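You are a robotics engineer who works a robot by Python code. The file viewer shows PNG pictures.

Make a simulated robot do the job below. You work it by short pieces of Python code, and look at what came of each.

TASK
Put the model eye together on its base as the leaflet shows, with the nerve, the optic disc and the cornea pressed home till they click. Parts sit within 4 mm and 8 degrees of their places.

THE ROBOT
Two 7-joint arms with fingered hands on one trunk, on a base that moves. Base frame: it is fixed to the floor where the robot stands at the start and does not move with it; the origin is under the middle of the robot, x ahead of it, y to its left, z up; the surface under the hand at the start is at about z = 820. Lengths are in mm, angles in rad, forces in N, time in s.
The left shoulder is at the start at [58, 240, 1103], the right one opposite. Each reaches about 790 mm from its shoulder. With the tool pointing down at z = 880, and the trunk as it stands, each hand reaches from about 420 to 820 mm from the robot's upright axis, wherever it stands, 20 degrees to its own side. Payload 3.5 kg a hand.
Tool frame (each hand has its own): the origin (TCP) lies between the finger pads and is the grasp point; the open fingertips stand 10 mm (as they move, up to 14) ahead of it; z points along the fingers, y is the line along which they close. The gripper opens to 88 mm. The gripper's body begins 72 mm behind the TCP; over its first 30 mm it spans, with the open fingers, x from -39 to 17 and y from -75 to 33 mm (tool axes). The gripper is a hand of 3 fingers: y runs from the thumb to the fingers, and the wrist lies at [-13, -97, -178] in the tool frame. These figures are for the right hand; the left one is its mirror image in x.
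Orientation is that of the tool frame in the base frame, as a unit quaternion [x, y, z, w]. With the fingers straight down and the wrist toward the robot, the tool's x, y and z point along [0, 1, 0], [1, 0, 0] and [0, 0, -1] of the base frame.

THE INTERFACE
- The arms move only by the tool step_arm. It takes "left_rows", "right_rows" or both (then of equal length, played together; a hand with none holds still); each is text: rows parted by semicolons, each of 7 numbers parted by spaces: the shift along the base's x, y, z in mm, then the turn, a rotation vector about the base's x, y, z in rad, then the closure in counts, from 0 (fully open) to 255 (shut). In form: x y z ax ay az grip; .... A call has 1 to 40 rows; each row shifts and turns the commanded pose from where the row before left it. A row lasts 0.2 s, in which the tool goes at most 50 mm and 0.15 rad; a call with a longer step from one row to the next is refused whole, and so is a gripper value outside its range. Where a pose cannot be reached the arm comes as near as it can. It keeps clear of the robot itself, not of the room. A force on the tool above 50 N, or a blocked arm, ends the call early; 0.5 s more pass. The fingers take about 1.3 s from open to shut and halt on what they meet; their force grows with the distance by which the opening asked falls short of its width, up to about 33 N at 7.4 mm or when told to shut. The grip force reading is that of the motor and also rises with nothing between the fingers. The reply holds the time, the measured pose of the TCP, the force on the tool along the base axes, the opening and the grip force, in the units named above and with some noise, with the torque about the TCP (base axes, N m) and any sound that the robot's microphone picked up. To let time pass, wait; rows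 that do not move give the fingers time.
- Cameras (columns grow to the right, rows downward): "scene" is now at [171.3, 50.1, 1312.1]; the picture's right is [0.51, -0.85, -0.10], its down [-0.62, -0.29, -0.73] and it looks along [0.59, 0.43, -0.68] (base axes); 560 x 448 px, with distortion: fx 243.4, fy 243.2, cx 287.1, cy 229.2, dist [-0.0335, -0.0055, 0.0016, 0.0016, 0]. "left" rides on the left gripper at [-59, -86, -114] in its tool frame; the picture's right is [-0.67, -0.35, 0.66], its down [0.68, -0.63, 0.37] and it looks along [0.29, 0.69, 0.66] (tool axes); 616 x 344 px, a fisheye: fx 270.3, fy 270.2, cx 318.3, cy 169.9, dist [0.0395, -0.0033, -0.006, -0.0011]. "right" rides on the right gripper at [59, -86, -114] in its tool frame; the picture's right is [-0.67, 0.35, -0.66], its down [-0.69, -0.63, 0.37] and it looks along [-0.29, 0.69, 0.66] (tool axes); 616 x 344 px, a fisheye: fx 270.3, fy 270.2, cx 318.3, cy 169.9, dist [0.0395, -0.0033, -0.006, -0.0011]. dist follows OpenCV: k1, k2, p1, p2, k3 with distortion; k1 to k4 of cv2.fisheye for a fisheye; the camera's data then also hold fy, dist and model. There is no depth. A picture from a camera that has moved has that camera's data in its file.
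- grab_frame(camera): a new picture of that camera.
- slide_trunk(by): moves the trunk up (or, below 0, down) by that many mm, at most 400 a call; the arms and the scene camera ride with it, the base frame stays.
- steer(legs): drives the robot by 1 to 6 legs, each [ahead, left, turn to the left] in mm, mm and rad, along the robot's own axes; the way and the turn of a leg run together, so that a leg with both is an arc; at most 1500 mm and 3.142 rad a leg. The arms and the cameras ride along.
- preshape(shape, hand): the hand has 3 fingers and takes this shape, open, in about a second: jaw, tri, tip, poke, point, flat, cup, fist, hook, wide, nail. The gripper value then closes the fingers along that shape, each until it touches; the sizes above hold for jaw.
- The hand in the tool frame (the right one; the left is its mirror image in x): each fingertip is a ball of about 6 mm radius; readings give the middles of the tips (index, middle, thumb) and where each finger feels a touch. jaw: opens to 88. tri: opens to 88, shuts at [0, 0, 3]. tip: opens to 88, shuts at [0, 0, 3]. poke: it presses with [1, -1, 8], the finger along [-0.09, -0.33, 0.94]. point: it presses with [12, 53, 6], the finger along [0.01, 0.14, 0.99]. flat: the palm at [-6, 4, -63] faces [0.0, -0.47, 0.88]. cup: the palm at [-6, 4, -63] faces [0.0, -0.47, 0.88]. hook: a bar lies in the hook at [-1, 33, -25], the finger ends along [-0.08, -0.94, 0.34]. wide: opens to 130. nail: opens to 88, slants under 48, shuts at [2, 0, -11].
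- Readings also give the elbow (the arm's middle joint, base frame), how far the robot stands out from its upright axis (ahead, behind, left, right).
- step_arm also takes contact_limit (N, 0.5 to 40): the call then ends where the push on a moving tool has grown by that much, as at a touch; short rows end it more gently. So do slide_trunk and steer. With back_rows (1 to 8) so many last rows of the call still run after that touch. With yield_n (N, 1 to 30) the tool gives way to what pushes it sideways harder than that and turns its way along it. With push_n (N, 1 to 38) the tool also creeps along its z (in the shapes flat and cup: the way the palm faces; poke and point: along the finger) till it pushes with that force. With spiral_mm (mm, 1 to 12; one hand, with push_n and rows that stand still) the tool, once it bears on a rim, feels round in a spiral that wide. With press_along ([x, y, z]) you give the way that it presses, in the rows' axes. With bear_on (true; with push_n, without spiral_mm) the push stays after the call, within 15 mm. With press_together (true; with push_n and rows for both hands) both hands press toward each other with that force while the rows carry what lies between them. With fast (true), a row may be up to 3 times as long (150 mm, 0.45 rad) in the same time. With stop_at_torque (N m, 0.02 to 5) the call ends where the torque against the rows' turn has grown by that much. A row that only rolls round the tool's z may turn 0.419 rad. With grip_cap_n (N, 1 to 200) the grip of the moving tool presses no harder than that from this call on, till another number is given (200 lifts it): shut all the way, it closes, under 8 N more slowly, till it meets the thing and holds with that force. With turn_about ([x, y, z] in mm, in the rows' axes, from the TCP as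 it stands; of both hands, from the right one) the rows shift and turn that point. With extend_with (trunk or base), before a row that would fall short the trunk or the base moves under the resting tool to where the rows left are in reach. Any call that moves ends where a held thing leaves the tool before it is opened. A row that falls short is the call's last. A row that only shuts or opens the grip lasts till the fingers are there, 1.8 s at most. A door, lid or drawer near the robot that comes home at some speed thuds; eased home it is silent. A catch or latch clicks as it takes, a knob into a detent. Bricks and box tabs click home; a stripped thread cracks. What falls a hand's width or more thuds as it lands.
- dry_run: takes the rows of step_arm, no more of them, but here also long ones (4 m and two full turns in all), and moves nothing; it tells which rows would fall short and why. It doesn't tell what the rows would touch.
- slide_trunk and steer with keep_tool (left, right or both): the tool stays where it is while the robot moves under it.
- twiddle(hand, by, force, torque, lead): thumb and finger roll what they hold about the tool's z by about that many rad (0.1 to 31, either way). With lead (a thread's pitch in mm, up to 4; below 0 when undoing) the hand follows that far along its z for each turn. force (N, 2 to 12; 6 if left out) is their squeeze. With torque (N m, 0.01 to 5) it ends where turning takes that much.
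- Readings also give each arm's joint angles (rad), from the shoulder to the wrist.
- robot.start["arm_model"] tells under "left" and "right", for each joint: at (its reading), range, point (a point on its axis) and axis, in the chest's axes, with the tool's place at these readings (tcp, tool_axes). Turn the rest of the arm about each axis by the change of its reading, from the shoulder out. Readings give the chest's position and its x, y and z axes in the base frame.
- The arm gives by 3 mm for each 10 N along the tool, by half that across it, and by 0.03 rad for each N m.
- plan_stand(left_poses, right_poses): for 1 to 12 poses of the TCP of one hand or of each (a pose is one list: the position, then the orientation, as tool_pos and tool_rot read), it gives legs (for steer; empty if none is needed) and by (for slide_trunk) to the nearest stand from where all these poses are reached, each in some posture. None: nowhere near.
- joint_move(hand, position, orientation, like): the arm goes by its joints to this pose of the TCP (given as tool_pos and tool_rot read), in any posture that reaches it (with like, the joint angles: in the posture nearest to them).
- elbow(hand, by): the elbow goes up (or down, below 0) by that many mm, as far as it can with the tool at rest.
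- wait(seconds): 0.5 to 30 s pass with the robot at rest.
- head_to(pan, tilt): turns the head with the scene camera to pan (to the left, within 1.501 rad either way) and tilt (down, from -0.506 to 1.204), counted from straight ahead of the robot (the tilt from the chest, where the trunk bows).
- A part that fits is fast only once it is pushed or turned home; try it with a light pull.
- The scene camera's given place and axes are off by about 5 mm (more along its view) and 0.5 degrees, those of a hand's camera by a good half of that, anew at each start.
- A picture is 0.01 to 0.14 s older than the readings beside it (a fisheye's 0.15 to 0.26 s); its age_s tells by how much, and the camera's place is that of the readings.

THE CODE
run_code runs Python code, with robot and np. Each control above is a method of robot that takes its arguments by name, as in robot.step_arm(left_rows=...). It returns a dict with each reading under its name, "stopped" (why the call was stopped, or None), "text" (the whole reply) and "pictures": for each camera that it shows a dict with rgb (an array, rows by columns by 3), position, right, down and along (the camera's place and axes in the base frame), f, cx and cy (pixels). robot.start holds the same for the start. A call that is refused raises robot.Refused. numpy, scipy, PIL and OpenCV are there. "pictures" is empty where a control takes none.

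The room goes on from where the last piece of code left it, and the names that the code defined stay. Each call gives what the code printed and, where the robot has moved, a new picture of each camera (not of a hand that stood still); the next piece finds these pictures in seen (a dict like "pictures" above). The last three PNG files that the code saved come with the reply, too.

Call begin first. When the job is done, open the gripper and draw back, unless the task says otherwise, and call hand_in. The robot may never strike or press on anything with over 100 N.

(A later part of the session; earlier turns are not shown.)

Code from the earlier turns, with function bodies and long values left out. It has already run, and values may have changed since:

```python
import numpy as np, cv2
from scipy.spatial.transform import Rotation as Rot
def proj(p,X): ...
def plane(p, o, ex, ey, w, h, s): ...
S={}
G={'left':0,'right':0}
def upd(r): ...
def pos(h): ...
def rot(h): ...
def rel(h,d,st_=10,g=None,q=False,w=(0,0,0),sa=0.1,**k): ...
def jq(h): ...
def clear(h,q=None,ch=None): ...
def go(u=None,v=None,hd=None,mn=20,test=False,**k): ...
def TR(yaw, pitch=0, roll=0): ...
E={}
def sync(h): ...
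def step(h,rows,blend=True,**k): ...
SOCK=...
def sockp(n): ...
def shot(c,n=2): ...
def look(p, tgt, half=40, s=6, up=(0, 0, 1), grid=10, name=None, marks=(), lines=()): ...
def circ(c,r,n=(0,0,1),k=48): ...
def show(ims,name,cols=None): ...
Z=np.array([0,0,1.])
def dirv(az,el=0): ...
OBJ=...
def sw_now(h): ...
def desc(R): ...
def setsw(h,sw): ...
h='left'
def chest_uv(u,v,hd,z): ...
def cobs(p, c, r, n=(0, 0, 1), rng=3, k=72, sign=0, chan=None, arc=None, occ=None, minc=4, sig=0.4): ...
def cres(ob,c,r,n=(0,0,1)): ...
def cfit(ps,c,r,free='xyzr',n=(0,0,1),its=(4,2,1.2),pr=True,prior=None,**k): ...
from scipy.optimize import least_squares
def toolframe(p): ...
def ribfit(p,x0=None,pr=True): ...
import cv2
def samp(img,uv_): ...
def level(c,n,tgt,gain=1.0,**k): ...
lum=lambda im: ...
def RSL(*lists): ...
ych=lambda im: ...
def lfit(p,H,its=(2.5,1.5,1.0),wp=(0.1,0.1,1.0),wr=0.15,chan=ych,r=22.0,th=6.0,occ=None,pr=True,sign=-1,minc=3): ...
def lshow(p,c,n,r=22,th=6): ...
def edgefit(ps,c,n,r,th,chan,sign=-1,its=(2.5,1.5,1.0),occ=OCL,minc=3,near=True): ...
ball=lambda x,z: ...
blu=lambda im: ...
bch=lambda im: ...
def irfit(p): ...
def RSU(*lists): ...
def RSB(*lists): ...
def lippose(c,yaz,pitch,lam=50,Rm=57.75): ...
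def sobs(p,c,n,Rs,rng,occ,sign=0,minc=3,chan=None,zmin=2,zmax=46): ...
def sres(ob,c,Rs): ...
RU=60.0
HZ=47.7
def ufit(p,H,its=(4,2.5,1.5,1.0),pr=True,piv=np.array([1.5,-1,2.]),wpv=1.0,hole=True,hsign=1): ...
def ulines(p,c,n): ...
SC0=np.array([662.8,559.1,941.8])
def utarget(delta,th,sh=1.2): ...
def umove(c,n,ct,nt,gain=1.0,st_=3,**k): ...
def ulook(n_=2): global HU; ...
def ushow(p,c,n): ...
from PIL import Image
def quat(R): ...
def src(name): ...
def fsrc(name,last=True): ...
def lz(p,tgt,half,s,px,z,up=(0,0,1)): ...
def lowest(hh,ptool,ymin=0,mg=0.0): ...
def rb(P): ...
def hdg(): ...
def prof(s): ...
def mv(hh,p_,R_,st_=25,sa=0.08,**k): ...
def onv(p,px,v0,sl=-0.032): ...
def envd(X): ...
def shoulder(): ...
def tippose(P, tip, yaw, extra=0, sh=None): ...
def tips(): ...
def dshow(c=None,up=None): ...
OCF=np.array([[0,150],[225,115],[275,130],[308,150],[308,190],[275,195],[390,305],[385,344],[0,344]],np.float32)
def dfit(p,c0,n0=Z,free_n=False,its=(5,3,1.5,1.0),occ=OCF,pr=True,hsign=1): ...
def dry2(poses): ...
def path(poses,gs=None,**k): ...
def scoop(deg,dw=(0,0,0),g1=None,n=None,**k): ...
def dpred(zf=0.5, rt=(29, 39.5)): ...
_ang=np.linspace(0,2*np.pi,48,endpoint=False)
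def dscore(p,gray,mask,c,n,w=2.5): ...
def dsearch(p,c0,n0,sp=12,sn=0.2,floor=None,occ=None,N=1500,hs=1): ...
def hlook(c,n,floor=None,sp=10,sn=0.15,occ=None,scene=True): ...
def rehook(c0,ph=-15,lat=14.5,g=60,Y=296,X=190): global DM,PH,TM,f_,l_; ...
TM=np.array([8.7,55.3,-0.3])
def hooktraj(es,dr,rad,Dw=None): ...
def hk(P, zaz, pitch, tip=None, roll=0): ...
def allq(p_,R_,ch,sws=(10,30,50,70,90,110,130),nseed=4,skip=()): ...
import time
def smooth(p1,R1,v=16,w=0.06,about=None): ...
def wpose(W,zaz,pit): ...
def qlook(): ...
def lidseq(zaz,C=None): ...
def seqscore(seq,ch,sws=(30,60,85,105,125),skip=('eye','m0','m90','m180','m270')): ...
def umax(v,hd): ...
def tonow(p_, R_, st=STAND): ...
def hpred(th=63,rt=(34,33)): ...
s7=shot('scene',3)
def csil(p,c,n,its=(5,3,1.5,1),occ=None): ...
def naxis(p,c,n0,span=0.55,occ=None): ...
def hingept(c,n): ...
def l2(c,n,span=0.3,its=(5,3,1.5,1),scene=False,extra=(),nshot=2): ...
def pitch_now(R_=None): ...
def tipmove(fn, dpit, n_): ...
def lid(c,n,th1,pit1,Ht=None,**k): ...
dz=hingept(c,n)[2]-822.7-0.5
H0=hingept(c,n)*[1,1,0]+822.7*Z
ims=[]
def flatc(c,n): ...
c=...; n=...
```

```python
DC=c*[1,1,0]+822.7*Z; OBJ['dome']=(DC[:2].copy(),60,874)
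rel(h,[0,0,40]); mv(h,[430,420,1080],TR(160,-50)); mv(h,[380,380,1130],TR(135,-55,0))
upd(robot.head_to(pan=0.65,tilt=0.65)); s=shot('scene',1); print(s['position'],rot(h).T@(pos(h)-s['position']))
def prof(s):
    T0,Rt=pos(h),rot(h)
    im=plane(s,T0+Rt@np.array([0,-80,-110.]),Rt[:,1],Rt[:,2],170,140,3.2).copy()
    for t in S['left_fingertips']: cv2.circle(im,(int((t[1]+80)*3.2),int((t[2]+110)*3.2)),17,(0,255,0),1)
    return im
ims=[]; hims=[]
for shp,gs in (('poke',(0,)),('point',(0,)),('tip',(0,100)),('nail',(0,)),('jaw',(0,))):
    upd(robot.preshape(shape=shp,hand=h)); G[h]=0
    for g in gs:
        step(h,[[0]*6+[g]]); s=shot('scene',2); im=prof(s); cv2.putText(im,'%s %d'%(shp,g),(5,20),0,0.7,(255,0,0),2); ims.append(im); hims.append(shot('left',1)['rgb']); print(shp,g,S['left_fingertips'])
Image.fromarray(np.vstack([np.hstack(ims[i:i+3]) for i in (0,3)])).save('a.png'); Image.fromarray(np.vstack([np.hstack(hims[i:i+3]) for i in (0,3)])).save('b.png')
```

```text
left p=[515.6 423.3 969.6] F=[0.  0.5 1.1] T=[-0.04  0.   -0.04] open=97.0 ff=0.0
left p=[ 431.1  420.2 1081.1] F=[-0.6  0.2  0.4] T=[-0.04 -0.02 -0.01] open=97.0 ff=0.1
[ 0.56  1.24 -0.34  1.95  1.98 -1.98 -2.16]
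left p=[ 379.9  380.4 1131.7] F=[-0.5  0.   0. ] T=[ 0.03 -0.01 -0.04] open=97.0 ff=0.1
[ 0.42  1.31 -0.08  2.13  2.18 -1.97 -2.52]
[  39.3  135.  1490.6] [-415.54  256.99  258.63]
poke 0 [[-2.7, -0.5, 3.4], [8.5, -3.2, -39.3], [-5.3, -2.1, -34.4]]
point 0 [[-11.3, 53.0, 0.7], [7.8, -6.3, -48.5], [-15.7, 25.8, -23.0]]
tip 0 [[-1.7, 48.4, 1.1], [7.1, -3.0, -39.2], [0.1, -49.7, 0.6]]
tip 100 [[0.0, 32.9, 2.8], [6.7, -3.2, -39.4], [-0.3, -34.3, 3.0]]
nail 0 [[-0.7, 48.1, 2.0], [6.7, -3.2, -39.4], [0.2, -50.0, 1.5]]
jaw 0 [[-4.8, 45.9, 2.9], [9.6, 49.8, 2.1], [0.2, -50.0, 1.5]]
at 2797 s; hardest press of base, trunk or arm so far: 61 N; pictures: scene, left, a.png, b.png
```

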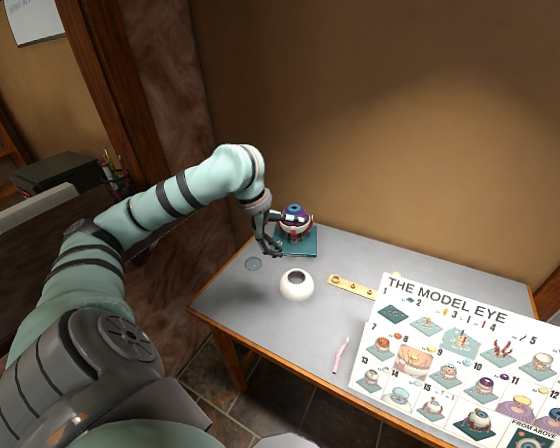

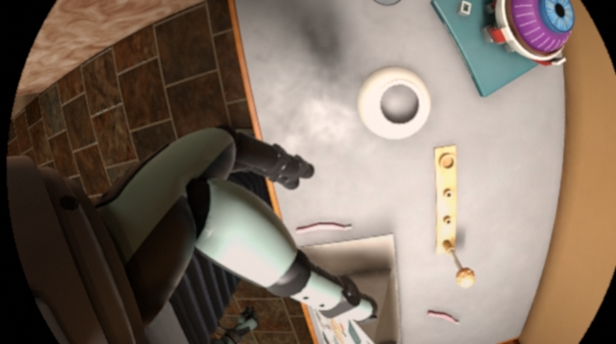

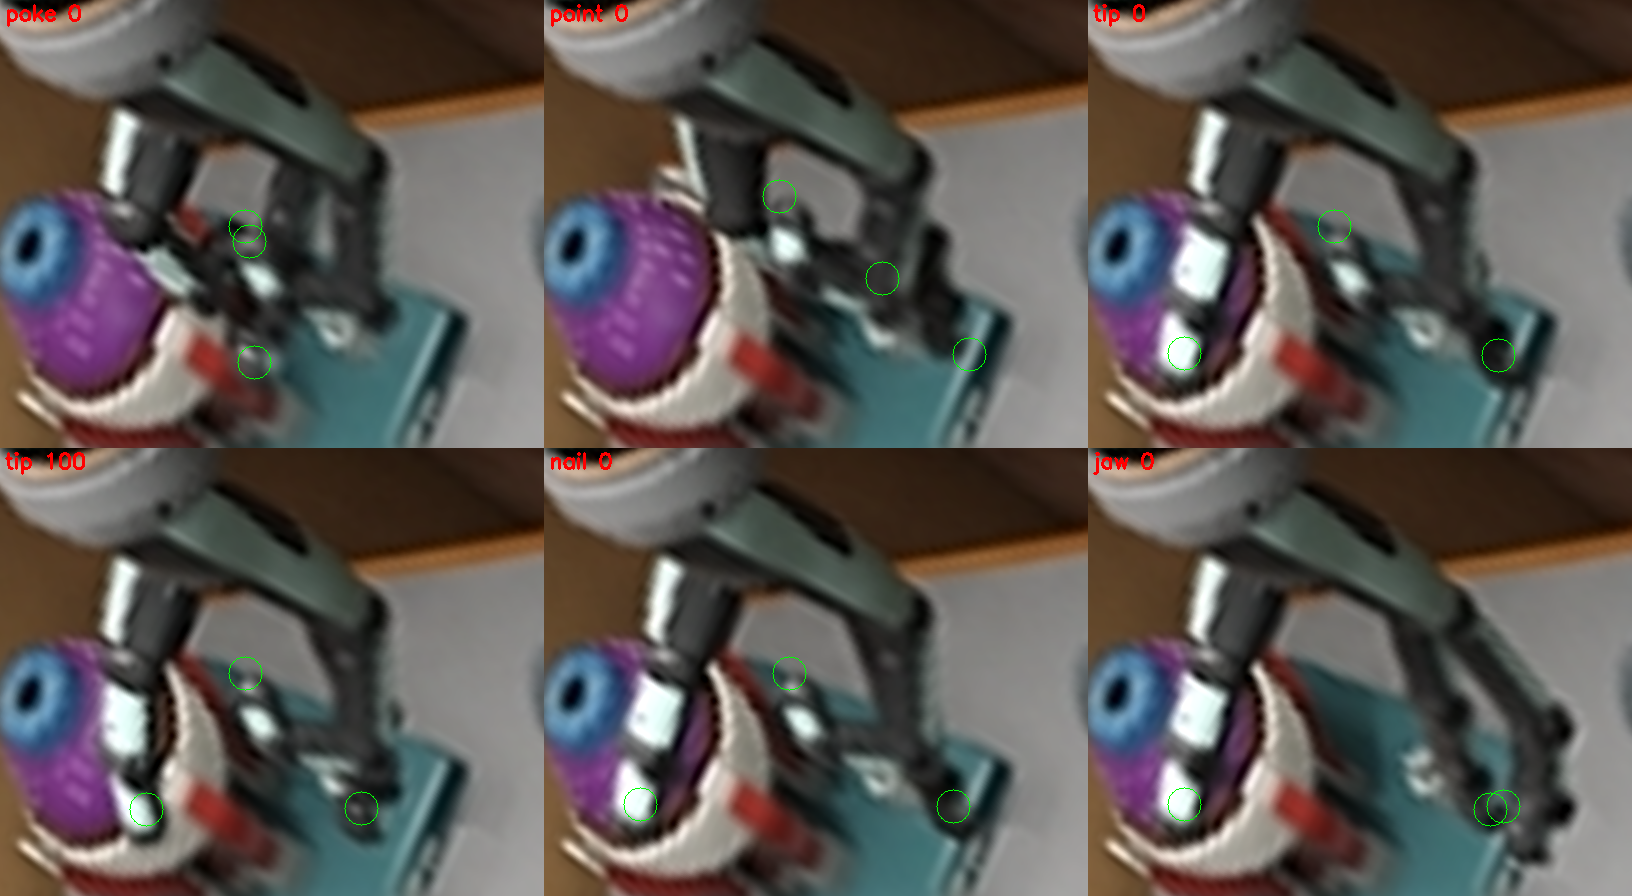

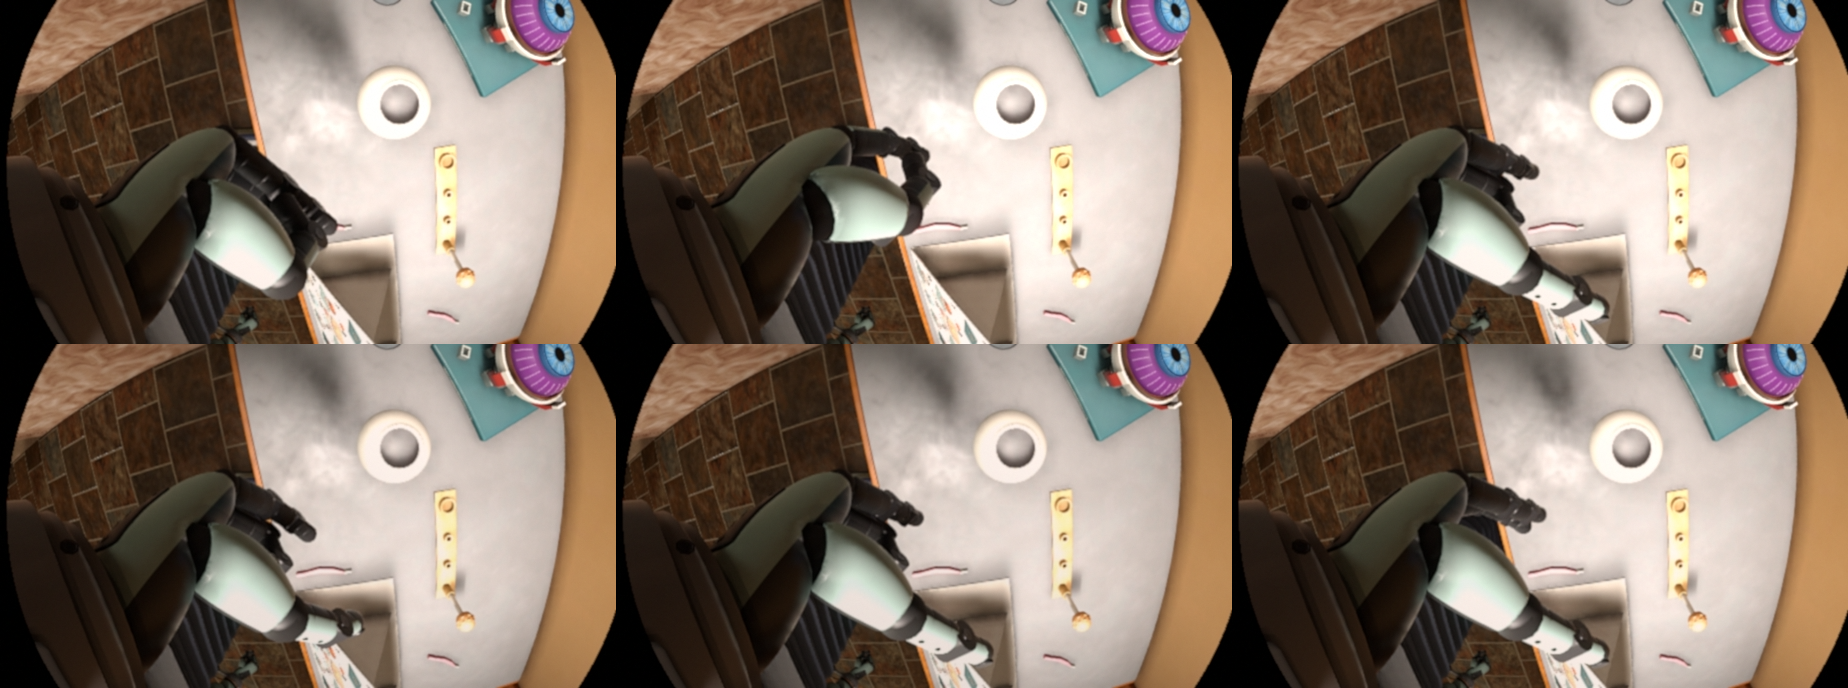

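```python
upd(robot.preshape(shape='wide',hand=h)); G[h]=0; step(h,[[0]*6+[60]])
def lidseq(zaz,C=None):
    C=SC0 if C is None else C; d=dirv(zaz-17)
    return [hk(C+d*x+z*Z,zaz,pit) for x,z,pit in ((-70,160,-95),(-38,95,-93),(4,76,-76),(22,57,-60),(10,57,-55),(0,110,-50))]
t0=time.time()
for hd,v in ((-10,120),(-10,200),(-25,160),(-25,240),(-40,240)):
    u=umax(v,hd)
    for cz in (1270,1350):
        ch=chest_uv(u,v,hd,cz); r=[x for x in seqscore(lidseq(2),ch,sws=(45,70,95,115)) ]; 
        print(hd,u,v,cz,r)
print(time.time()-t0)
```

```text
-10 55 120 1270 [(41, 70, array([ 0.25,  1.23, -0.05,  1.85,  1.12, -1.03, -2.34]), array([ 1.31,  0.84, -0.82,  0.53,  1.77, -1.72, -2.66]), (0.32, ('bwall', 124))), (39, 45, array([ 0.28,  0.9 ,  0.2 ,  1.85,  1.12, -1.35, -2.53]), array([ 1.25,  0.75, -0.37,  0.52,  1.42, -1.86, -2.66]), (0.3, ('bwall', 124)))]
-10 55 120 1350 [(-98, 70, array([ 0.21,  1.12, -0.19,  1.74,  0.91, -0.85, -2.38]), array([ 1.16,  0.62, -0.78,  0.2 ,  1.57, -1.14, -3.06]), (0.28, ('bwall', 165))), (-98, 95, array([ 0.42,  1.42, -0.66,  1.75,  0.73, -0.6 , -1.98]), array([ 1.2 ,  0.64, -1.22,  0.2 ,  1.97, -1.08, -3.08]), (0.3, ('bwall', 166)))]
-10 60 200 1270 [(66, 95, array([ 0.75,  1.5 , -0.8 ,  2.  ,  0.87, -0.94, -1.73]), array([ 1.44,  0.87, -1.31,  0.75,  2.06, -1.56, -2.46]), (0.51, ('ledge', 137))), (58, 115, array([ 1.55,  1.59, -1.79,  2.01,  0.65, -0.74, -1.37]), array([ 1.58,  0.88, -1.72,  0.75,  2.33, -1.39, -2.55]), (0.45, ('bwall', 124)))]
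-10 60 200 1350 [(38, 70, array([ 0.35,  1.08, -0.39,  1.86,  0.73, -1.02, -2.05]), array([ 1.23,  0.64, -0.85,  0.47,  1.63, -1.54, -2.62]), (0.3, ('bwall', 125))), (36, 95, array([ 0.66,  1.35, -0.91,  1.88,  0.59, -0.84, -1.64]), array([ 1.32,  0.69, -1.31,  0.47,  2.  , -1.4 , -2.65]), (0.28, ('bwall', 125)))]
-25 35 160 1270 [(66, 95, array([-0.51,  1.54,  0.39,  1.98,  0.94, -0.8 , -1.93]), array([ 1.16,  1.33, -1.11,  0.98,  2.06, -1.56, -2.46]), (0.51, ('bwall', 124))), (35, 70, array([-0.25,  1.21,  0.42,  2.  ,  1.07, -1.11, -2.21]), array([ 0.93,  1.19, -0.53,  0.97,  1.81, -1.84, -2.38]), (0.67, ('ledge', 35)))]
-25 35 160 1350 [(50, 70, array([-0.22,  1.1 ,  0.21,  1.9 ,  0.83, -0.93, -2.24]), array([ 0.85,  1.06, -0.55,  0.83,  1.66, -1.63, -2.53]), (0.39, ('bwall', 124))), (48, 95, array([-0.27,  1.44, -0.02,  1.9 ,  0.63, -0.71, -1.82]), array([ 1.02,  1.18, -1.08,  0.83,  1.95, -1.4 , -2.58]), (0.37, ('bwall', 124)))]
-25 40 240 1270 [(51, 95, array([-0.06,  1.59, -0.03,  2.11,  0.86, -1.05, -1.61]), array([ 1.25,  1.25, -1.18,  1.09,  2.02, -1.57, -2.25]), (0.4, ('ledge', 135))), (46, 115, array([ 0.72,  1.88, -1.01,  2.16,  0.68, -0.86, -1.29]), array([ 1.54,  1.27, -1.72,  1.09,  2.23, -1.33, -2.37]), (0.35, ('ledge', 177)))]
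-25 40 240 1350 [(64, 95, array([ 0.08,  1.46, -0.38,  2.02,  0.57, -0.97, -1.52]), array([ 1.1 ,  1.11, -1.16,  0.95,  1.9 , -1.41, -2.35]), (0.5, ('ledge', 168))), (60, 115, array([ 0.67,  1.68, -1.15,  2.05,  0.4 , -0.88, -1.12]), array([ 1.31,  1.14, -1.63,  0.96,  2.13, -1.2 , -2.44]), (0.47, ('ledge', 177)))]
-40 35 240 1270 [(21, 95, array([-0.99,  1.35,  0.8 ,  2.22,  0.82, -0.99, -1.65]), array([ 0.54,  1.61, -0.54,  1.33,  2.02, -1.59, -2.19]), (0.16, ('ledge', 140))), (7, 70, array([-0.59,  1.06,  0.71,  2.24,  0.98, -1.27, -1.97]), array([ 0.38,  1.35, -0.03,  1.32,  1.85, -1.95, -2.07]), (0.44, ('ledge', 7)))]
-40 35 240 1350 [(50, 95, array([-0.76,  1.31,  0.38,  2.12,  0.51, -0.94, -1.55]), array([ 0.5 ,  1.46, -0.62,  1.25,  1.86, -1.43, -2.25]), (0.39, ('ledge', 170))), (48, 70, array([-0.55,  0.96,  0.46,  2.14,  0.69, -1.09, -1.99]), array([ 0.34,  1.23, -0.12,  1.24,  1.66, -1.75, -2.2 ]), (0.38, ('ledge', 75)))]
5.281639337539673
at 2799 s; hardest press of base, trunk or arm so far: 61 N; pictures: scene, left
```

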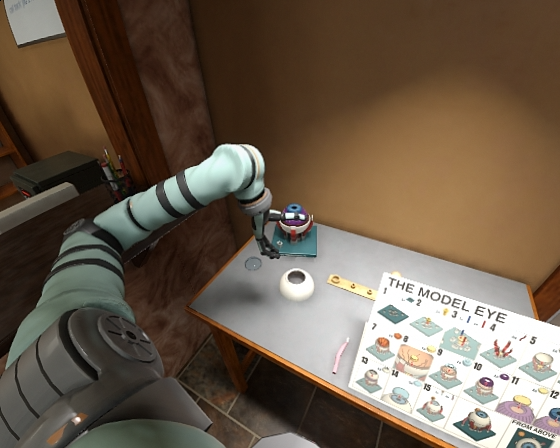

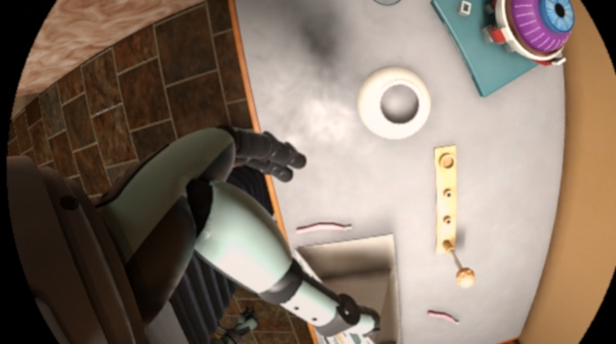

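```python
TM=np.array([8.7,55.3,-0.3])
mv(h,*hk([470,430,1080],2,-70)); setsw(h,95); sync(h); print(clear(h))
go(u=52,v=190); sync(h); upd(robot.head_to(pan=0.65,tilt=0.7))
d0=dirv(-15)
mv(h,*hk(SC0-50*d0+120*Z,2,-80)); setsw(h,95); sync(h)
mv(h,*hk(SC0-20*d0+100*Z,2,-80)); pE=shot('left',3); sE=shot('scene',3)
EL=[circ(SC0,60),circ(SC0+9.2*Z,53.7),circ(SC0+36.6*Z,35.3),circ(SC0+47.8*Z,27.5)]
show([look(pE,SC0+25*Z,85,4.8,up=rot(h)[:,1],lines=EL),look(sE,SC0+25*Z,85,4.8,lines=EL)],'a.png'); print(clear(h))
```

```text
left p=[ 490.2  438.1 1130.2] F=[-0.2  0.2  0.2] T=[ 0.   -0.01 -0.04] open=100.2 ff=0.2
[ 0.55  1.13 -0.23  1.97  1.55 -1.85 -1.89]
elbow 123 None sw 95 [ 0.96  1.51 -0.92  1.99  1.54 -1.31 -1.88] ('ledge', 195)
{'ledge': 195, 'lwall': 327, 'bwall': 392, 'door': 816, 'leaf': 240, 'easel': 353, 'table': 352, 'gland': 361, 'eye': 281, 'm270': 348, 'm0': 391, 'm90': 344, 'm180': 296, 'dome': 298, 'floor': 1172, 'tleg': 411, 'corb': 245}
way [ 52.   190.   -10.83] {'col': 29}
at [ 50.73 186.77 -11.12]
left p=[ 623.8  583.9 1115.6] F=[-0.5 -0.4  0.3] T=[0.05 0.04 0.01] open=100.2 ff=0.0
[ 0.89  1.38 -0.9   1.74  1.29 -1.06 -2.05]
left p=[ 653.4  571.2 1094.8] F=[ 0.2 -0.7  1. ] T=[0.   0.   0.01] open=100.2 ff=0.1
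[ 0.92  1.25 -0.92  1.6   1.23 -1.05 -2.07]
{'ledge': 117, 'lwall': 258, 'bwall': 227, 'door': 861, 'leaf': 352, 'easel': 464, 'table': 298, 'gland': 391, 'eye': 135, 'm270': 207, 'm0': 218, 'm90': 181, 'm180': 169, 'dome': 259, 'floor': 1118, 'tleg': 379, 'corb': 141}
at 2809 s; hardest press of base, trunk or arm so far: 61 N; pictures: scene, right, left, a.png
```

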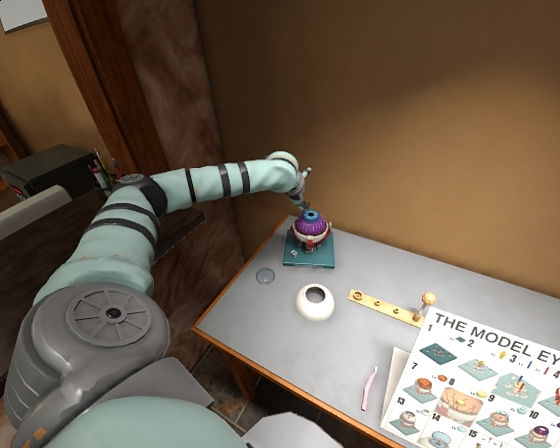

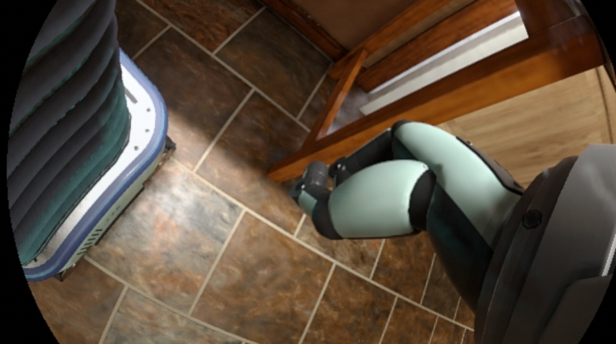

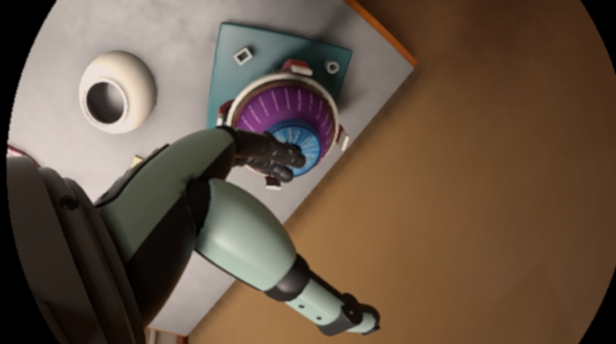

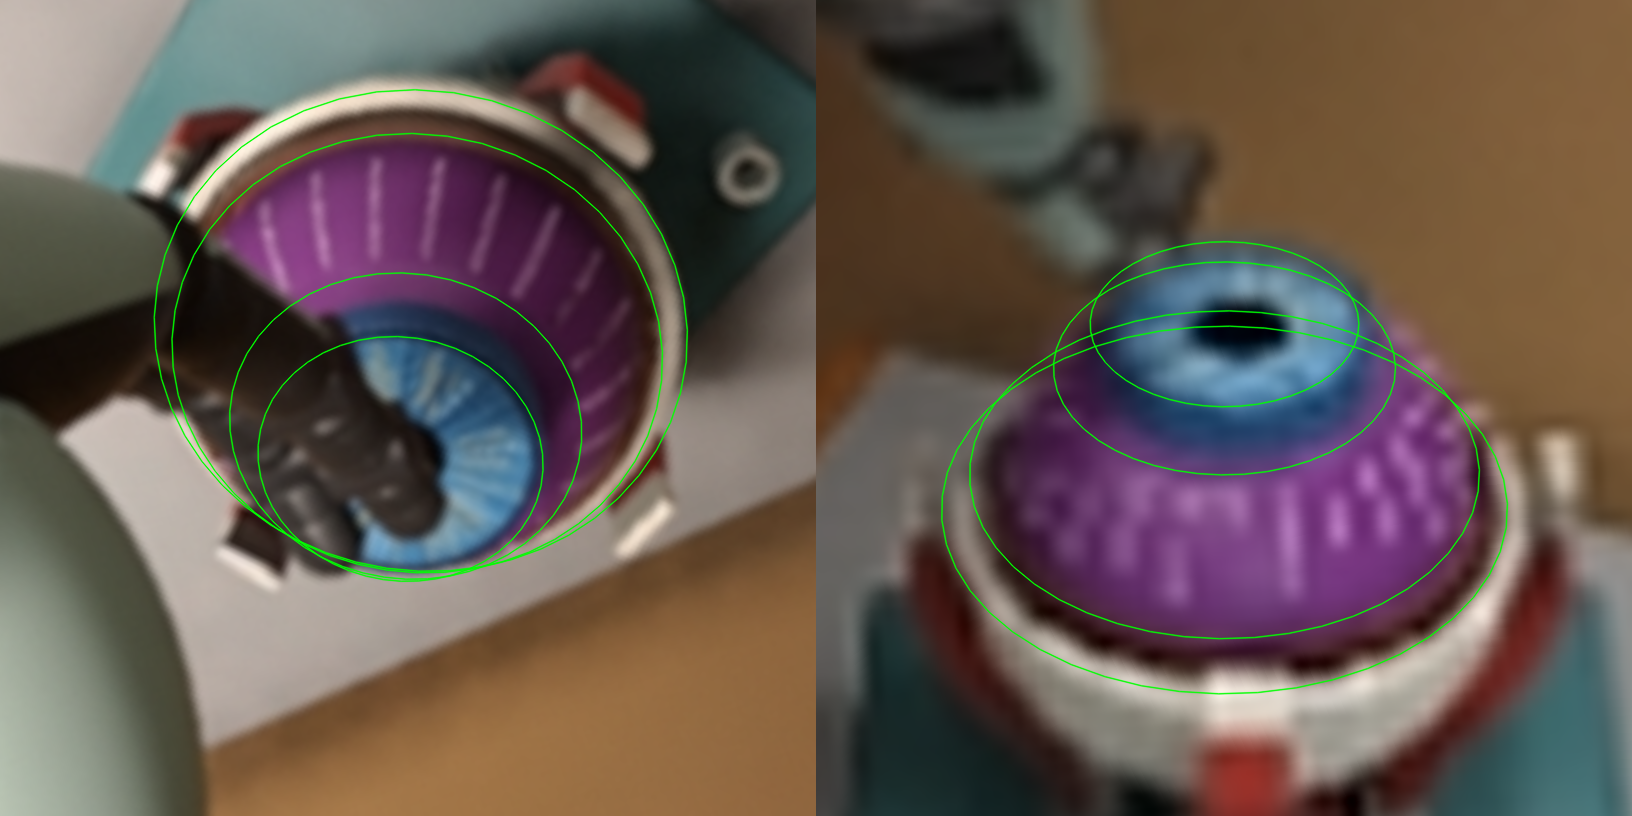

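```python
PS=[]
for x,y,z,pit in ((-60,0,110,-92),(-45,10,105,-75),(-35,10,100,-58),(-50,-35,110,-75)):
    mv(h,*hk(SC0+x*d0+y*np.cross(Z,d0)+z*Z,2,pit)); PS.append(shot('left',3))
ic,ir,_=cfit(PS,SC0+47.8*Z+[0.4,-0.1,0],27.5,'xyz',occ=OCF,its=(3,2,1.2))
for p in PS: cfit([p],ic,27.5,'xy',occ=OCF,its=(2,1.2))
ob=sum([sobs(p,SC0,-Z,60,3,OCF,zmin=3,zmax=40) for p in PS],[]); sc_=least_squares(lambda x:np.r_[sres(ob,x,60),0.05*(x-SC0)],SC0,loss='cauchy',f_scale=0.3).x; print('sphere',sc_,len(ob),np.median(abs(sres(ob,sc_,60))))
SCL=ic-47.8*Z-[0.4,-0.1,0]; EL=[circ(SCL,60),circ(SCL,55.5),circ(SCL+9.2*Z,53.7),circ(SCL+36.6*Z,35.3),circ(ic,27.5)]
show([look(p,SC0+25*Z,75,3.8,up=rot(h)[:,1],lines=EL) for p in PS[:3]],'a.png'); print(SCL)
```

```text
left p=[ 601.8  582.6 1108.1] F=[ 0.1 -0.5  1. ] T=[ 0.02 -0.03  0.02] open=100.2 ff=0.1
[ 0.68  1.42 -0.82  1.89  0.83 -0.89 -1.79]
left p=[ 636.2  589.7 1100.6] F=[ 0.1  0.3 -0.7] T=[-0.01  0.03  0.01] open=100.2 ff=0.0
[ 0.95  1.33 -0.94  1.61  1.42 -1.1  -2.15]
left p=[ 662.   587.6 1087.9] F=[ 0.  -0.3  0.1] T=[ 0.04  0.01 -0.01] open=100.2 ff=0.1
[ 1.15  1.13 -1.    1.21  1.79 -1.48 -2.33]
left p=[ 619.6  548.3 1105.6] F=[-0.3  0.4  0. ] T=[ 0.02  0.   -0.01] open=100.2 ff=0.1
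[ 0.98  1.32 -0.97  1.75  1.36 -1.19 -1.96]
cfit c [660.79 557.56 989.54] r 27.50 tilt [0. 0.] n 128 med 0.36
cfit c [659.74 557.45 989.54] r 27.50 tilt [0. 0.] n 23 med 0.28
cfit c [661.17 557.16 989.54] r 27.50 tilt [0. 0.] n 33 med 0.27
cfit c [659.85 558.18 989.54] r 27.50 tilt [0. 0.] n 30 med 0.27
cfit c [661.99 558.17 989.54] r 27.50 tilt [0. 0.] n 51 med 0.39
sphere [663.01 558.11 936.31] 116 0.3608485004513611
[660.39 557.66 941.74]
at 2817 s; hardest press of base, trunk or arm so far: 61 N; pictures: scene, left, a.png
```

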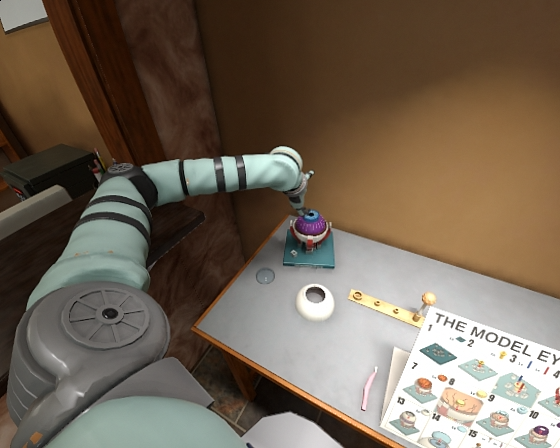

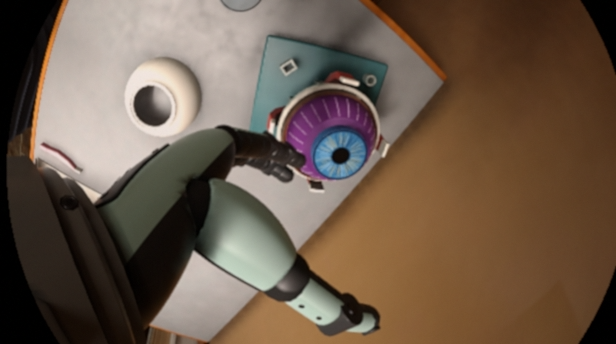

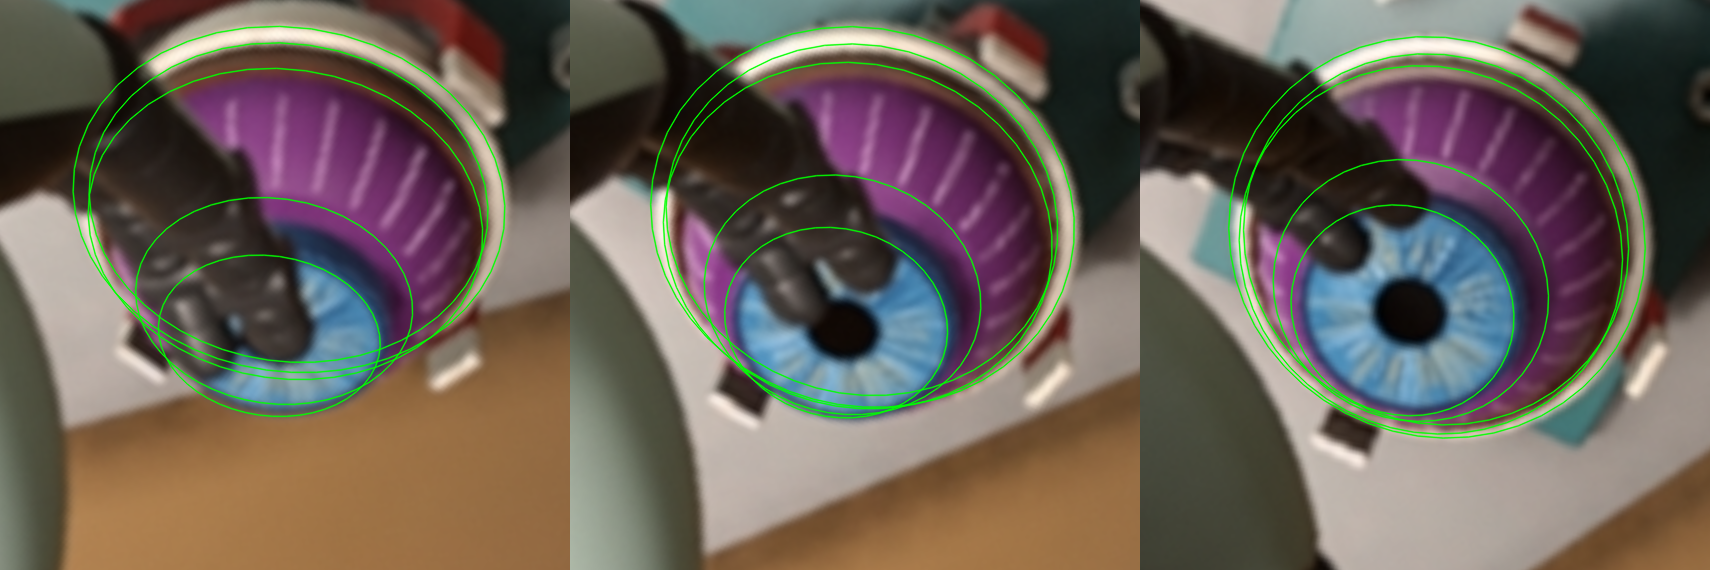

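```python
c1,r1,n1=cfit(PS+[pE],SCL,55.5,'xyzr',occ=OCF,its=(2,1.5,1.2),sign=1,minc=10)
c1,r1,n1=cfit(PS+[pE],c1,r1,'xyzab',occ=OCF,its=(1.5,1.2),sign=1,minc=10)
for p in PS+[pE]: cfit([p],[c1[0],c1[1],941.8],55.5,'xy',occ=OCF,its=(2,1.2),sign=1,minc=10)
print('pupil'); 
for p in PS[2:]: cfit([p],ic,8,'xyr',occ=OCF,its=(3,1.5),sign=1)
print(fsrc('sockp')); print(SOCK, sockp('g'), sockp('p2'))
print(fsrc('locate'))
```

```text
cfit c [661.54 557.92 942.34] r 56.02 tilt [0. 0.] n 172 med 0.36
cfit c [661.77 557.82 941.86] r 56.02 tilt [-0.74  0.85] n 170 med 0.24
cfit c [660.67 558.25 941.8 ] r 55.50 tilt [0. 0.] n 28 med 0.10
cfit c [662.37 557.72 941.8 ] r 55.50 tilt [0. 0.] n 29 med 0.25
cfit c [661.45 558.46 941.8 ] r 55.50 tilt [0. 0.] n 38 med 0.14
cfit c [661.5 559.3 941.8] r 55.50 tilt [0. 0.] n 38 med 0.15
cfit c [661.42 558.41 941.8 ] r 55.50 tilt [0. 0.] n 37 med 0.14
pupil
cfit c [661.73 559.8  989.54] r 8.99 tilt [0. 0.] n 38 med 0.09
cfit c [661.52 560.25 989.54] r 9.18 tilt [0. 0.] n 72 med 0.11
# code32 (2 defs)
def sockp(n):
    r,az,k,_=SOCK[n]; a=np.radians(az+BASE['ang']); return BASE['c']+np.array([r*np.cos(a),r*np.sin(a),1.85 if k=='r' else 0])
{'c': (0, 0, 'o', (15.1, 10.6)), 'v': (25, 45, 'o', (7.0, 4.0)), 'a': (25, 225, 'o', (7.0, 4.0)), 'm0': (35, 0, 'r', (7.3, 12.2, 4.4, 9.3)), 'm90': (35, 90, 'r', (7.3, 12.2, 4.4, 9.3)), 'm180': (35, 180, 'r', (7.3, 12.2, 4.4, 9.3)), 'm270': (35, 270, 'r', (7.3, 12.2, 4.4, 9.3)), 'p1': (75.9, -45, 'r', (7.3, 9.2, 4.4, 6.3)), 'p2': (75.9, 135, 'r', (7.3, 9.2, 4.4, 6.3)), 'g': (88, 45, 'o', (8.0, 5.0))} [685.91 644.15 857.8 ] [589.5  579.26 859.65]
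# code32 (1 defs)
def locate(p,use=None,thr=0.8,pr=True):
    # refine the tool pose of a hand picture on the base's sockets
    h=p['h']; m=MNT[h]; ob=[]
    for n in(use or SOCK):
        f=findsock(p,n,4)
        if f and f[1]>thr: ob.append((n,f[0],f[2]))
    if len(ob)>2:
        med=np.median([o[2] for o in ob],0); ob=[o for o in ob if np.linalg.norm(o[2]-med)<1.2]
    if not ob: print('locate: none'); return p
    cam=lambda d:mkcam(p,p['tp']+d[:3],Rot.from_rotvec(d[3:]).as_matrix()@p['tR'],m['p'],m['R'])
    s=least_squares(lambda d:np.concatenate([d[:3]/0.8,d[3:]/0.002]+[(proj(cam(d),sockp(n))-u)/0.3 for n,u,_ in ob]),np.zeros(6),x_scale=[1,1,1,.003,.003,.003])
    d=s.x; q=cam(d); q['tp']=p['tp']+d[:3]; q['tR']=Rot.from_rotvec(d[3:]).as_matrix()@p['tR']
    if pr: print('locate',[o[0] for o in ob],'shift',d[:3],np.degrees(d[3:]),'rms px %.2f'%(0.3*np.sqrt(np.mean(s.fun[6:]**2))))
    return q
at 2817 s; hardest press of base, trunk or arm so far: 61 N; pictures: none, as the robot has not moved
```

```python
SCL=np.array([661.5,558.4,941.8]); d0=dirv(-15); ZA=2
mv(h,*hk([520,470,1060],ZA,-65)); mv(h,*hk(DC+19*d0+85*Z,ZA,-52)); print(sw_now(h),min(clear(h).items(),key=lambda x:x[1]))
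p7=shot('left',3); c,n=dfit(p7,DC,Z,its=(4,2.5,1.5,1)); DC=c*[1,1,0]+822.7*Z
mv(h,*hk(DC+19*d0+34*Z,ZA,-52),st_=8,contact_limit=4)
mv(h,*hk(DC+37*d0+33*Z,ZA,-63),st_=3,sa=0.03,contact_limit=4)
p7,c,n=l2(DC,Z,0.05,its=(3,1.5,1)); show([l2.im],'a.png'); print(c-DC,S['left_fingertips'])
```

```text
left p=[ 542.8  479.9 1108.5] F=[ 0.1 -0.7  0.3] T=[-0.01  0.03  0.  ] open=100.2 ff=0.1
[ 1.09  1.35 -1.02  2.04  1.57 -1.51 -1.62]
left p=[528.2 426.7 952.3] F=[-0.5 -0.4 -0.3] T=[0.   0.02 0.  ] open=100.2 ff=0.1
[ 0.97  1.03 -1.18  1.81  1.47 -1.48 -1.61]
89.69921350017505 ('ledge', 104)
dome [474.94 425.3  820.55] uv [535.6  345.81 820.55] n [0. 0. 1.] 47 35 med 0.23 0.23
left p=[527.9 429.7 900. ] F=[0.3 0.1 0.3] T=[ 0.   -0.02  0.02] open=100.2 ff=0.1
[ 0.89  0.96 -1.21  1.71  1.34 -1.38 -1.66]
left p=[534.7 427.2 905.7] F=[-0.1  1.  -0.5] T=[0.02 0.04 0.  ] open=100.2 ff=0.0
[ 0.81  0.97 -1.2   1.8   1.04 -1.31 -1.54]
dome [476.58 424.72 819.04] uv [537.13 344.98 819.04] n [0.   0.01 1.  ] 45 36 med 0.09 0.12
  tilt 0.4 az -116.4 hinge [503.31 478.44 818.67] tips r,h [(33.3, 37.7), (34.4, 36.2)] F [-0.4, -0.11, -0.18] y az -179 z az 2 el -27
[ 1.65 -0.58 -3.66] [[-4.3, 54.9, -0.7], [9.1, 56.0, 0.2], [0.2, -55.7, -2.0]]
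at 2826 s; hardest press of base, trunk or arm so far: 61 N; pictures: scene, left, a.png
```

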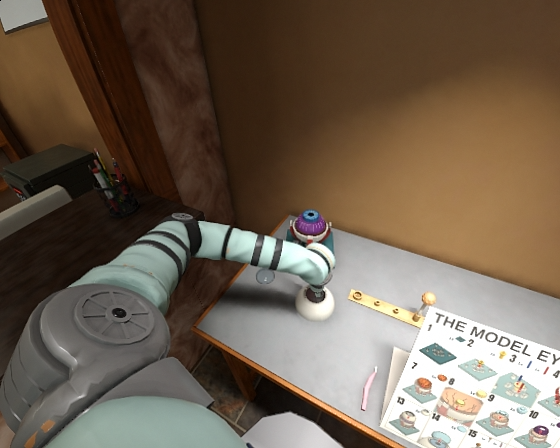

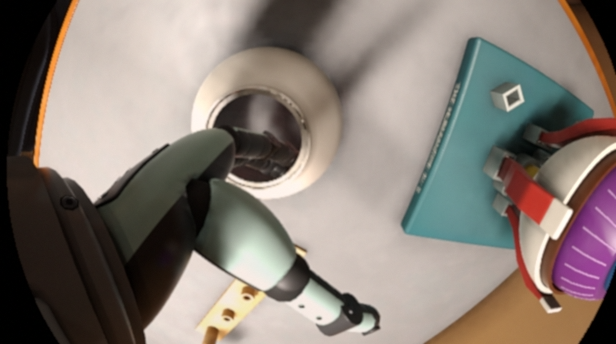

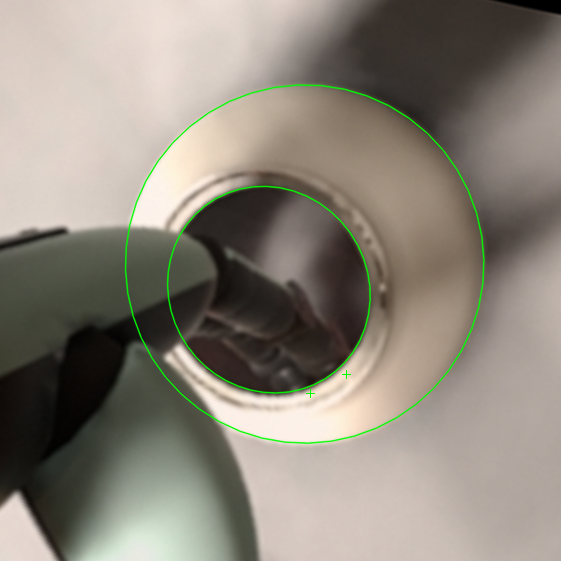

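```python
T0_=tips()[1]; Cc=c*[1,1,0]+822.7*Z; d=(T0_-Cc)*[1,1,0]; d/=np.linalg.norm(d); print(np.degrees(np.arctan2(d[1],d[0])))
Hn=Cc-60*d; ax=np.cross(d,Z); Q=lambda th:Rot.from_rotvec(ax*np.radians(th)).as_matrix(); assert (Q(10)@d)[2]>0
path(tipmove(lambda t:Hn+Q(50*t)@(T0_-Hn)-T0_+d*min(1,3*t)*14,-97-pitch_now(),24))
path(smooth(E[h][0]+40*Z,E[h][1],v=7))
c,n=hpred(58,(33,35)); p7,c,n=l2(c,n,0.5); show([l2.im],'a.png'); print(np.linalg.norm(tips()-c,axis=1))
```

```text
-12.23923721862132
left p=[458.7 435.3 971.2] F=[-0.6  0.2 -0.2] T=[ 0.   -0.02  0.  ] open=100.5 ff=0.0
[ 0.45  1.08 -1.17  2.22  0.1  -1.46 -1.07]
left p=[ 460.   435.5 1011.5] F=[-1.   1.4 -0.9] T=[-0.03 -0.02 -0.01] open=100.6 ff=0.1
[ 0.48  1.13 -1.1   2.33  0.24 -1.54 -1.1 ]
dome [467.95 438.66 922.35] uv [530.78 360.1  922.35] n [-0.7   0.21  0.68] 38 47 med 0.25 0.13
  tilt 47.1 az -16.3 hinge [428.72 450.11 878.42] tips r,h [(23.3, 25.7), (28.8, 20.8)] F [-0.25, -0.05, -0.6] y az 4 z az 2 el 7
[ 34.64  35.53 145.12]
at 2834 s; hardest press of base, trunk or arm so far: 61 N; pictures: scene, left, a.png
```

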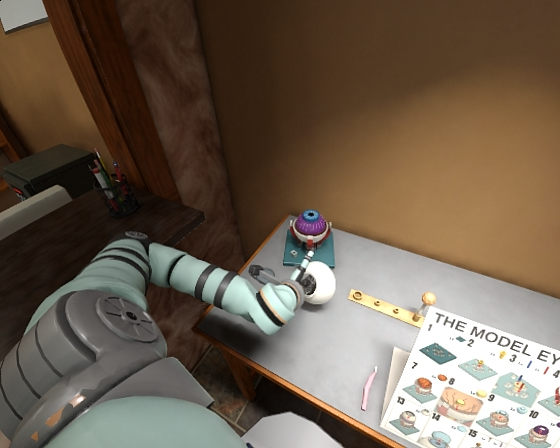

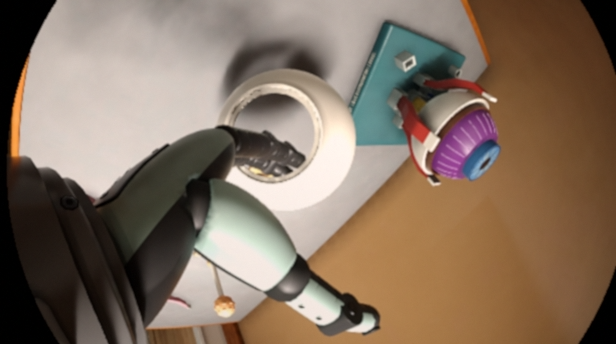

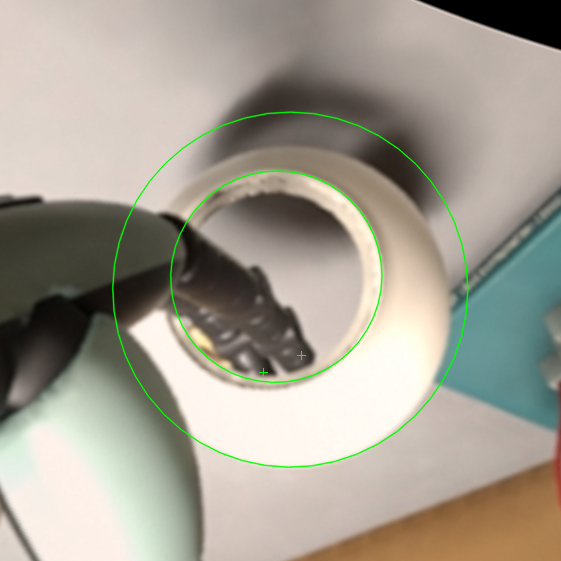

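```python
RT_=48.0
def _basis(v): a=np.cross(v,[1,0.1,0.05]); a/=np.linalg.norm(a); return a,np.cross(v,a)
_cs,_sn=np.cos(_ang)[:,None],np.sin(_ang)[:,None]
def jsearch(p,c0,n0,T,sp=8,sn=0.2,N=2500,free=False,occ=None):
    occ=OCF if occ is None else occ; mask=np.ones((344,616),np.uint8); cv2.fillPoly(mask,[occ.astype(np.int32)],0); rgb=p['rgb'].astype(np.float32)
    def sc(c,n,img,w):
        a,b=_basis(n); Ee=_cs*a+_sn*b; v=p['position']-c; D_=np.linalg.norm(v); v=v/D_; a,b=_basis(v); Es=_cs*a+_sn*b; cc=c+v*3600/D_; r=60*np.sqrt(1-3600/D_**2); hh=(cc+r*Es-c)@n; ok=(hh>0)&(hh<47)
        U=proj(p,np.stack([c+HZ*n+(29.1+k*w)*Ee for k in (-3,-1,1)]+[cc+(r+k*w)*Es for k in (-3,-1,1,3)])); y=samp(img,U).reshape(7,-1,3)
        m=mask[np.clip(U[...,1].astype(int),0,343),np.clip(U[...,0].astype(int),0,615)]; dd=np.minimum(np.linalg.norm(np.diff(y,axis=0),axis=2),40)
        return np.sum((dd[1]-0.6*dd[0])*m[1])+np.sum((dd[4]-0.5*dd[3]-0.3*dd[5])*m[5]*ok)
    rs=np.random.RandomState(2); mu=np.r_[c0,n0]; sg=np.array([sp]*3+[sn]*3,float); best=mu.copy()
    for it in range(6):
        w=(2.4,2.0,1.6,1.3,1.2,1.2)[it]; img=cv2.GaussianBlur(rgb,(0,0),0.45*w)
        Xs=mu+rs.randn(N if it==0 else N//6,6)*sg; Xs[0]=best; Xs[:,3:]/=np.linalg.norm(Xs[:,3:],axis=1)[:,None]
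        if not free: dd=Xs[:,:3]-T; Xs[:,:3]=T+dd/np.linalg.norm(dd,axis=1)[:,None]*(RT_+rs.randn(len(Xs),1)*0.7)
        s_=np.array([sc(x[:3],x[3:],img,w) for x in Xs]); i=np.argsort(-s_)[:15]; best=Xs[i[0]]; mu=0.5*(best+Xs[i].mean(0)); sg=Xs[i].std(0)*1.1+np.array([.35]*3+[.006]*3)
    return best[:3],best[3:],s_[i[0]]
def jfit(p,c,n,T,wt=1.5,hz=None,occ=None):
    occ=OCF if occ is None else occ; e1,e2=_basis(n); c00=c.copy(); n00=n.copy(); x=np.zeros(7)
    for rng in (1.8,1.2):
        o1=sobs(p,c,n,RU+x[5],rng,occ); o2=cobs(p,c+HZ*n,29.1+x[6],n,rng,k=90,sign=0,occ=occ)
        def N(x): n_=n00+x[3]*e1+x[4]*e2; return n_/np.linalg.norm(n_)
        def f(x):
            c_=c00+x[:3]; return np.concatenate([sres(o1,c_,RU+x[5]) if o1 else [],cres(o2,c_+HZ*N(x),29.1+x[6],N(x)) if o2 else [],0.01*x[:3],0.5*x[3:5],0.5*x[5:],[wt*(np.linalg.norm(c_-T)-RT_)]*3,[] if hz is None else [0.7*(hingept(c_,N(x))[2]-hz)]*3])
        x=least_squares(f,x,loss='soft_l1',f_scale=0.25).x; c=c00+x[:3]; n=N(x)
    jfit.txt='n %d %d med %.2f %.2f dr %.2f %.2f'%(len(o1),len(o2),np.median(abs(sres(o1,c,RU+x[5]))) if o1 else -1,np.median(abs(cres(o2,c+HZ*n,29.1+x[6],n))) if o2 else -1,x[5],x[6]); return c,n
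def l3(c,n,sp=6,sn=0.15,extra=(),hz=None,free=False,p=None):
    p=shot('left',2) if p is None else p; T0,Rt=toolframe(p); T=T0+Rt@np.array(S['left_fingertips'][1]); c,n,s_=jsearch(p,c,n,T,sp,sn,free=free); c,n=jfit(p,c,n,T,0 if free else 1.5,hz)
    t_=tips()[:2]; print('  c',c,'tilt %.1f az %.1f'%(np.degrees(np.arccos(n[2])),np.degrees(np.arctan2(-n[1],-n[0]))),'hinge',hingept(c,n),'tips r,h',[(round(float(np.linalg.norm(np.cross(t-c,n))),1),round(float((t-c)@n),1)) for t in t_],'F',S['left_mean force'],'sc %.0f'%s_,jfit.txt)
    l3.im=look(p,c+30*n,85,3.3,up=rot(h)[:,1],lines=ulines(p,c,n)+list(extra),marks=t_)
    return p,c,n
t0=time.time(); c,n=hpred(55,(28,40)); p7,c,n=l3(c,n,10,0.25); show([l3.im],'a.png'); print(time.time()-t0)
```

```text
c [483.04 431.6  912.36] tilt 52.7 az -14.1 hinge [447.8  440.42 864.61] tips r,h [(24.1, 42.3), (27.4, 37.6)] F [0.02, 0.12, -0.8] sc 1695 n 74 43 med 0.08 0.12 dr -0.52 -0.27
9.643067359924316
at 2835 s; hardest press of base, trunk or arm so far: 61 N; pictures: scene, a.png
```

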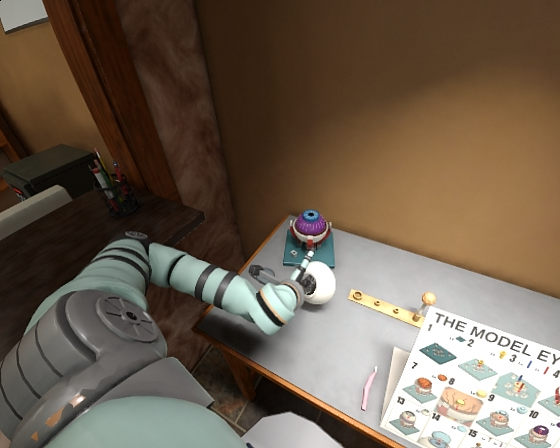

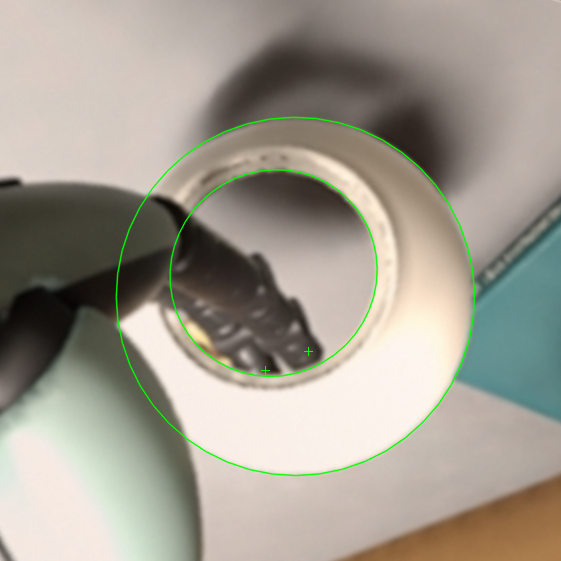

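```python
path(tipmove(lambda t:t*(-18*Z),-8,6))
def jig(v,k=3):
    rows=[]
    for i in range(k): rows+=[list(v)+[0,0,0,G[h]],list(-2*v)+[0,0,0,G[h]],list(v)+[0,0,0,G[h]]]
    step(h,rows+[[0]*6+[G[h]]]*3)
jig(d0*7); p7,c,n=l3(c-18*Z,n,4,0.1); ims=[l3.im]
jig(np.cross(Z,d0)*7); p7,c,n=l3(c,n,4,0.1); ims.append(l3.im); show(ims,'a.png'); print(jq(h))
```

```text
left p=[451.9 435.5 993.3] F=[-0.4 -0.1  0.3] T=[-0.04 -0.01  0.  ] open=100.6 ff=0.0
[ 0.39  1.08 -1.16  2.24 -0.09 -1.5  -1.01]
  c [482.03 422.12 895.04] tilt 55.4 az -33.9 hinge [453.77 441.12 845.64] tips r,h [(23.7, 45.8), (28.2, 37.5)] F [-0.2, 0.25, -0.43] sc 1697 n 75 47 med 0.11 0.18 dr -0.66 0.17
  c [481.   417.77 894.35] tilt 55.6 az -39.8 hinge [454.93 439.46 844.84] tips r,h [(23.0, 47.5), (26.9, 38.3)] F [0.06, 0.1, -0.78] sc 1537 n 70 41 med 0.12 0.15 dr -0.82 0.52
[ 0.39  1.08 -1.17  2.24 -0.09 -1.49 -1.  ]
at 2843 s; hardest press of base, trunk or arm so far: 61 N; pictures: scene, left, a.png
```

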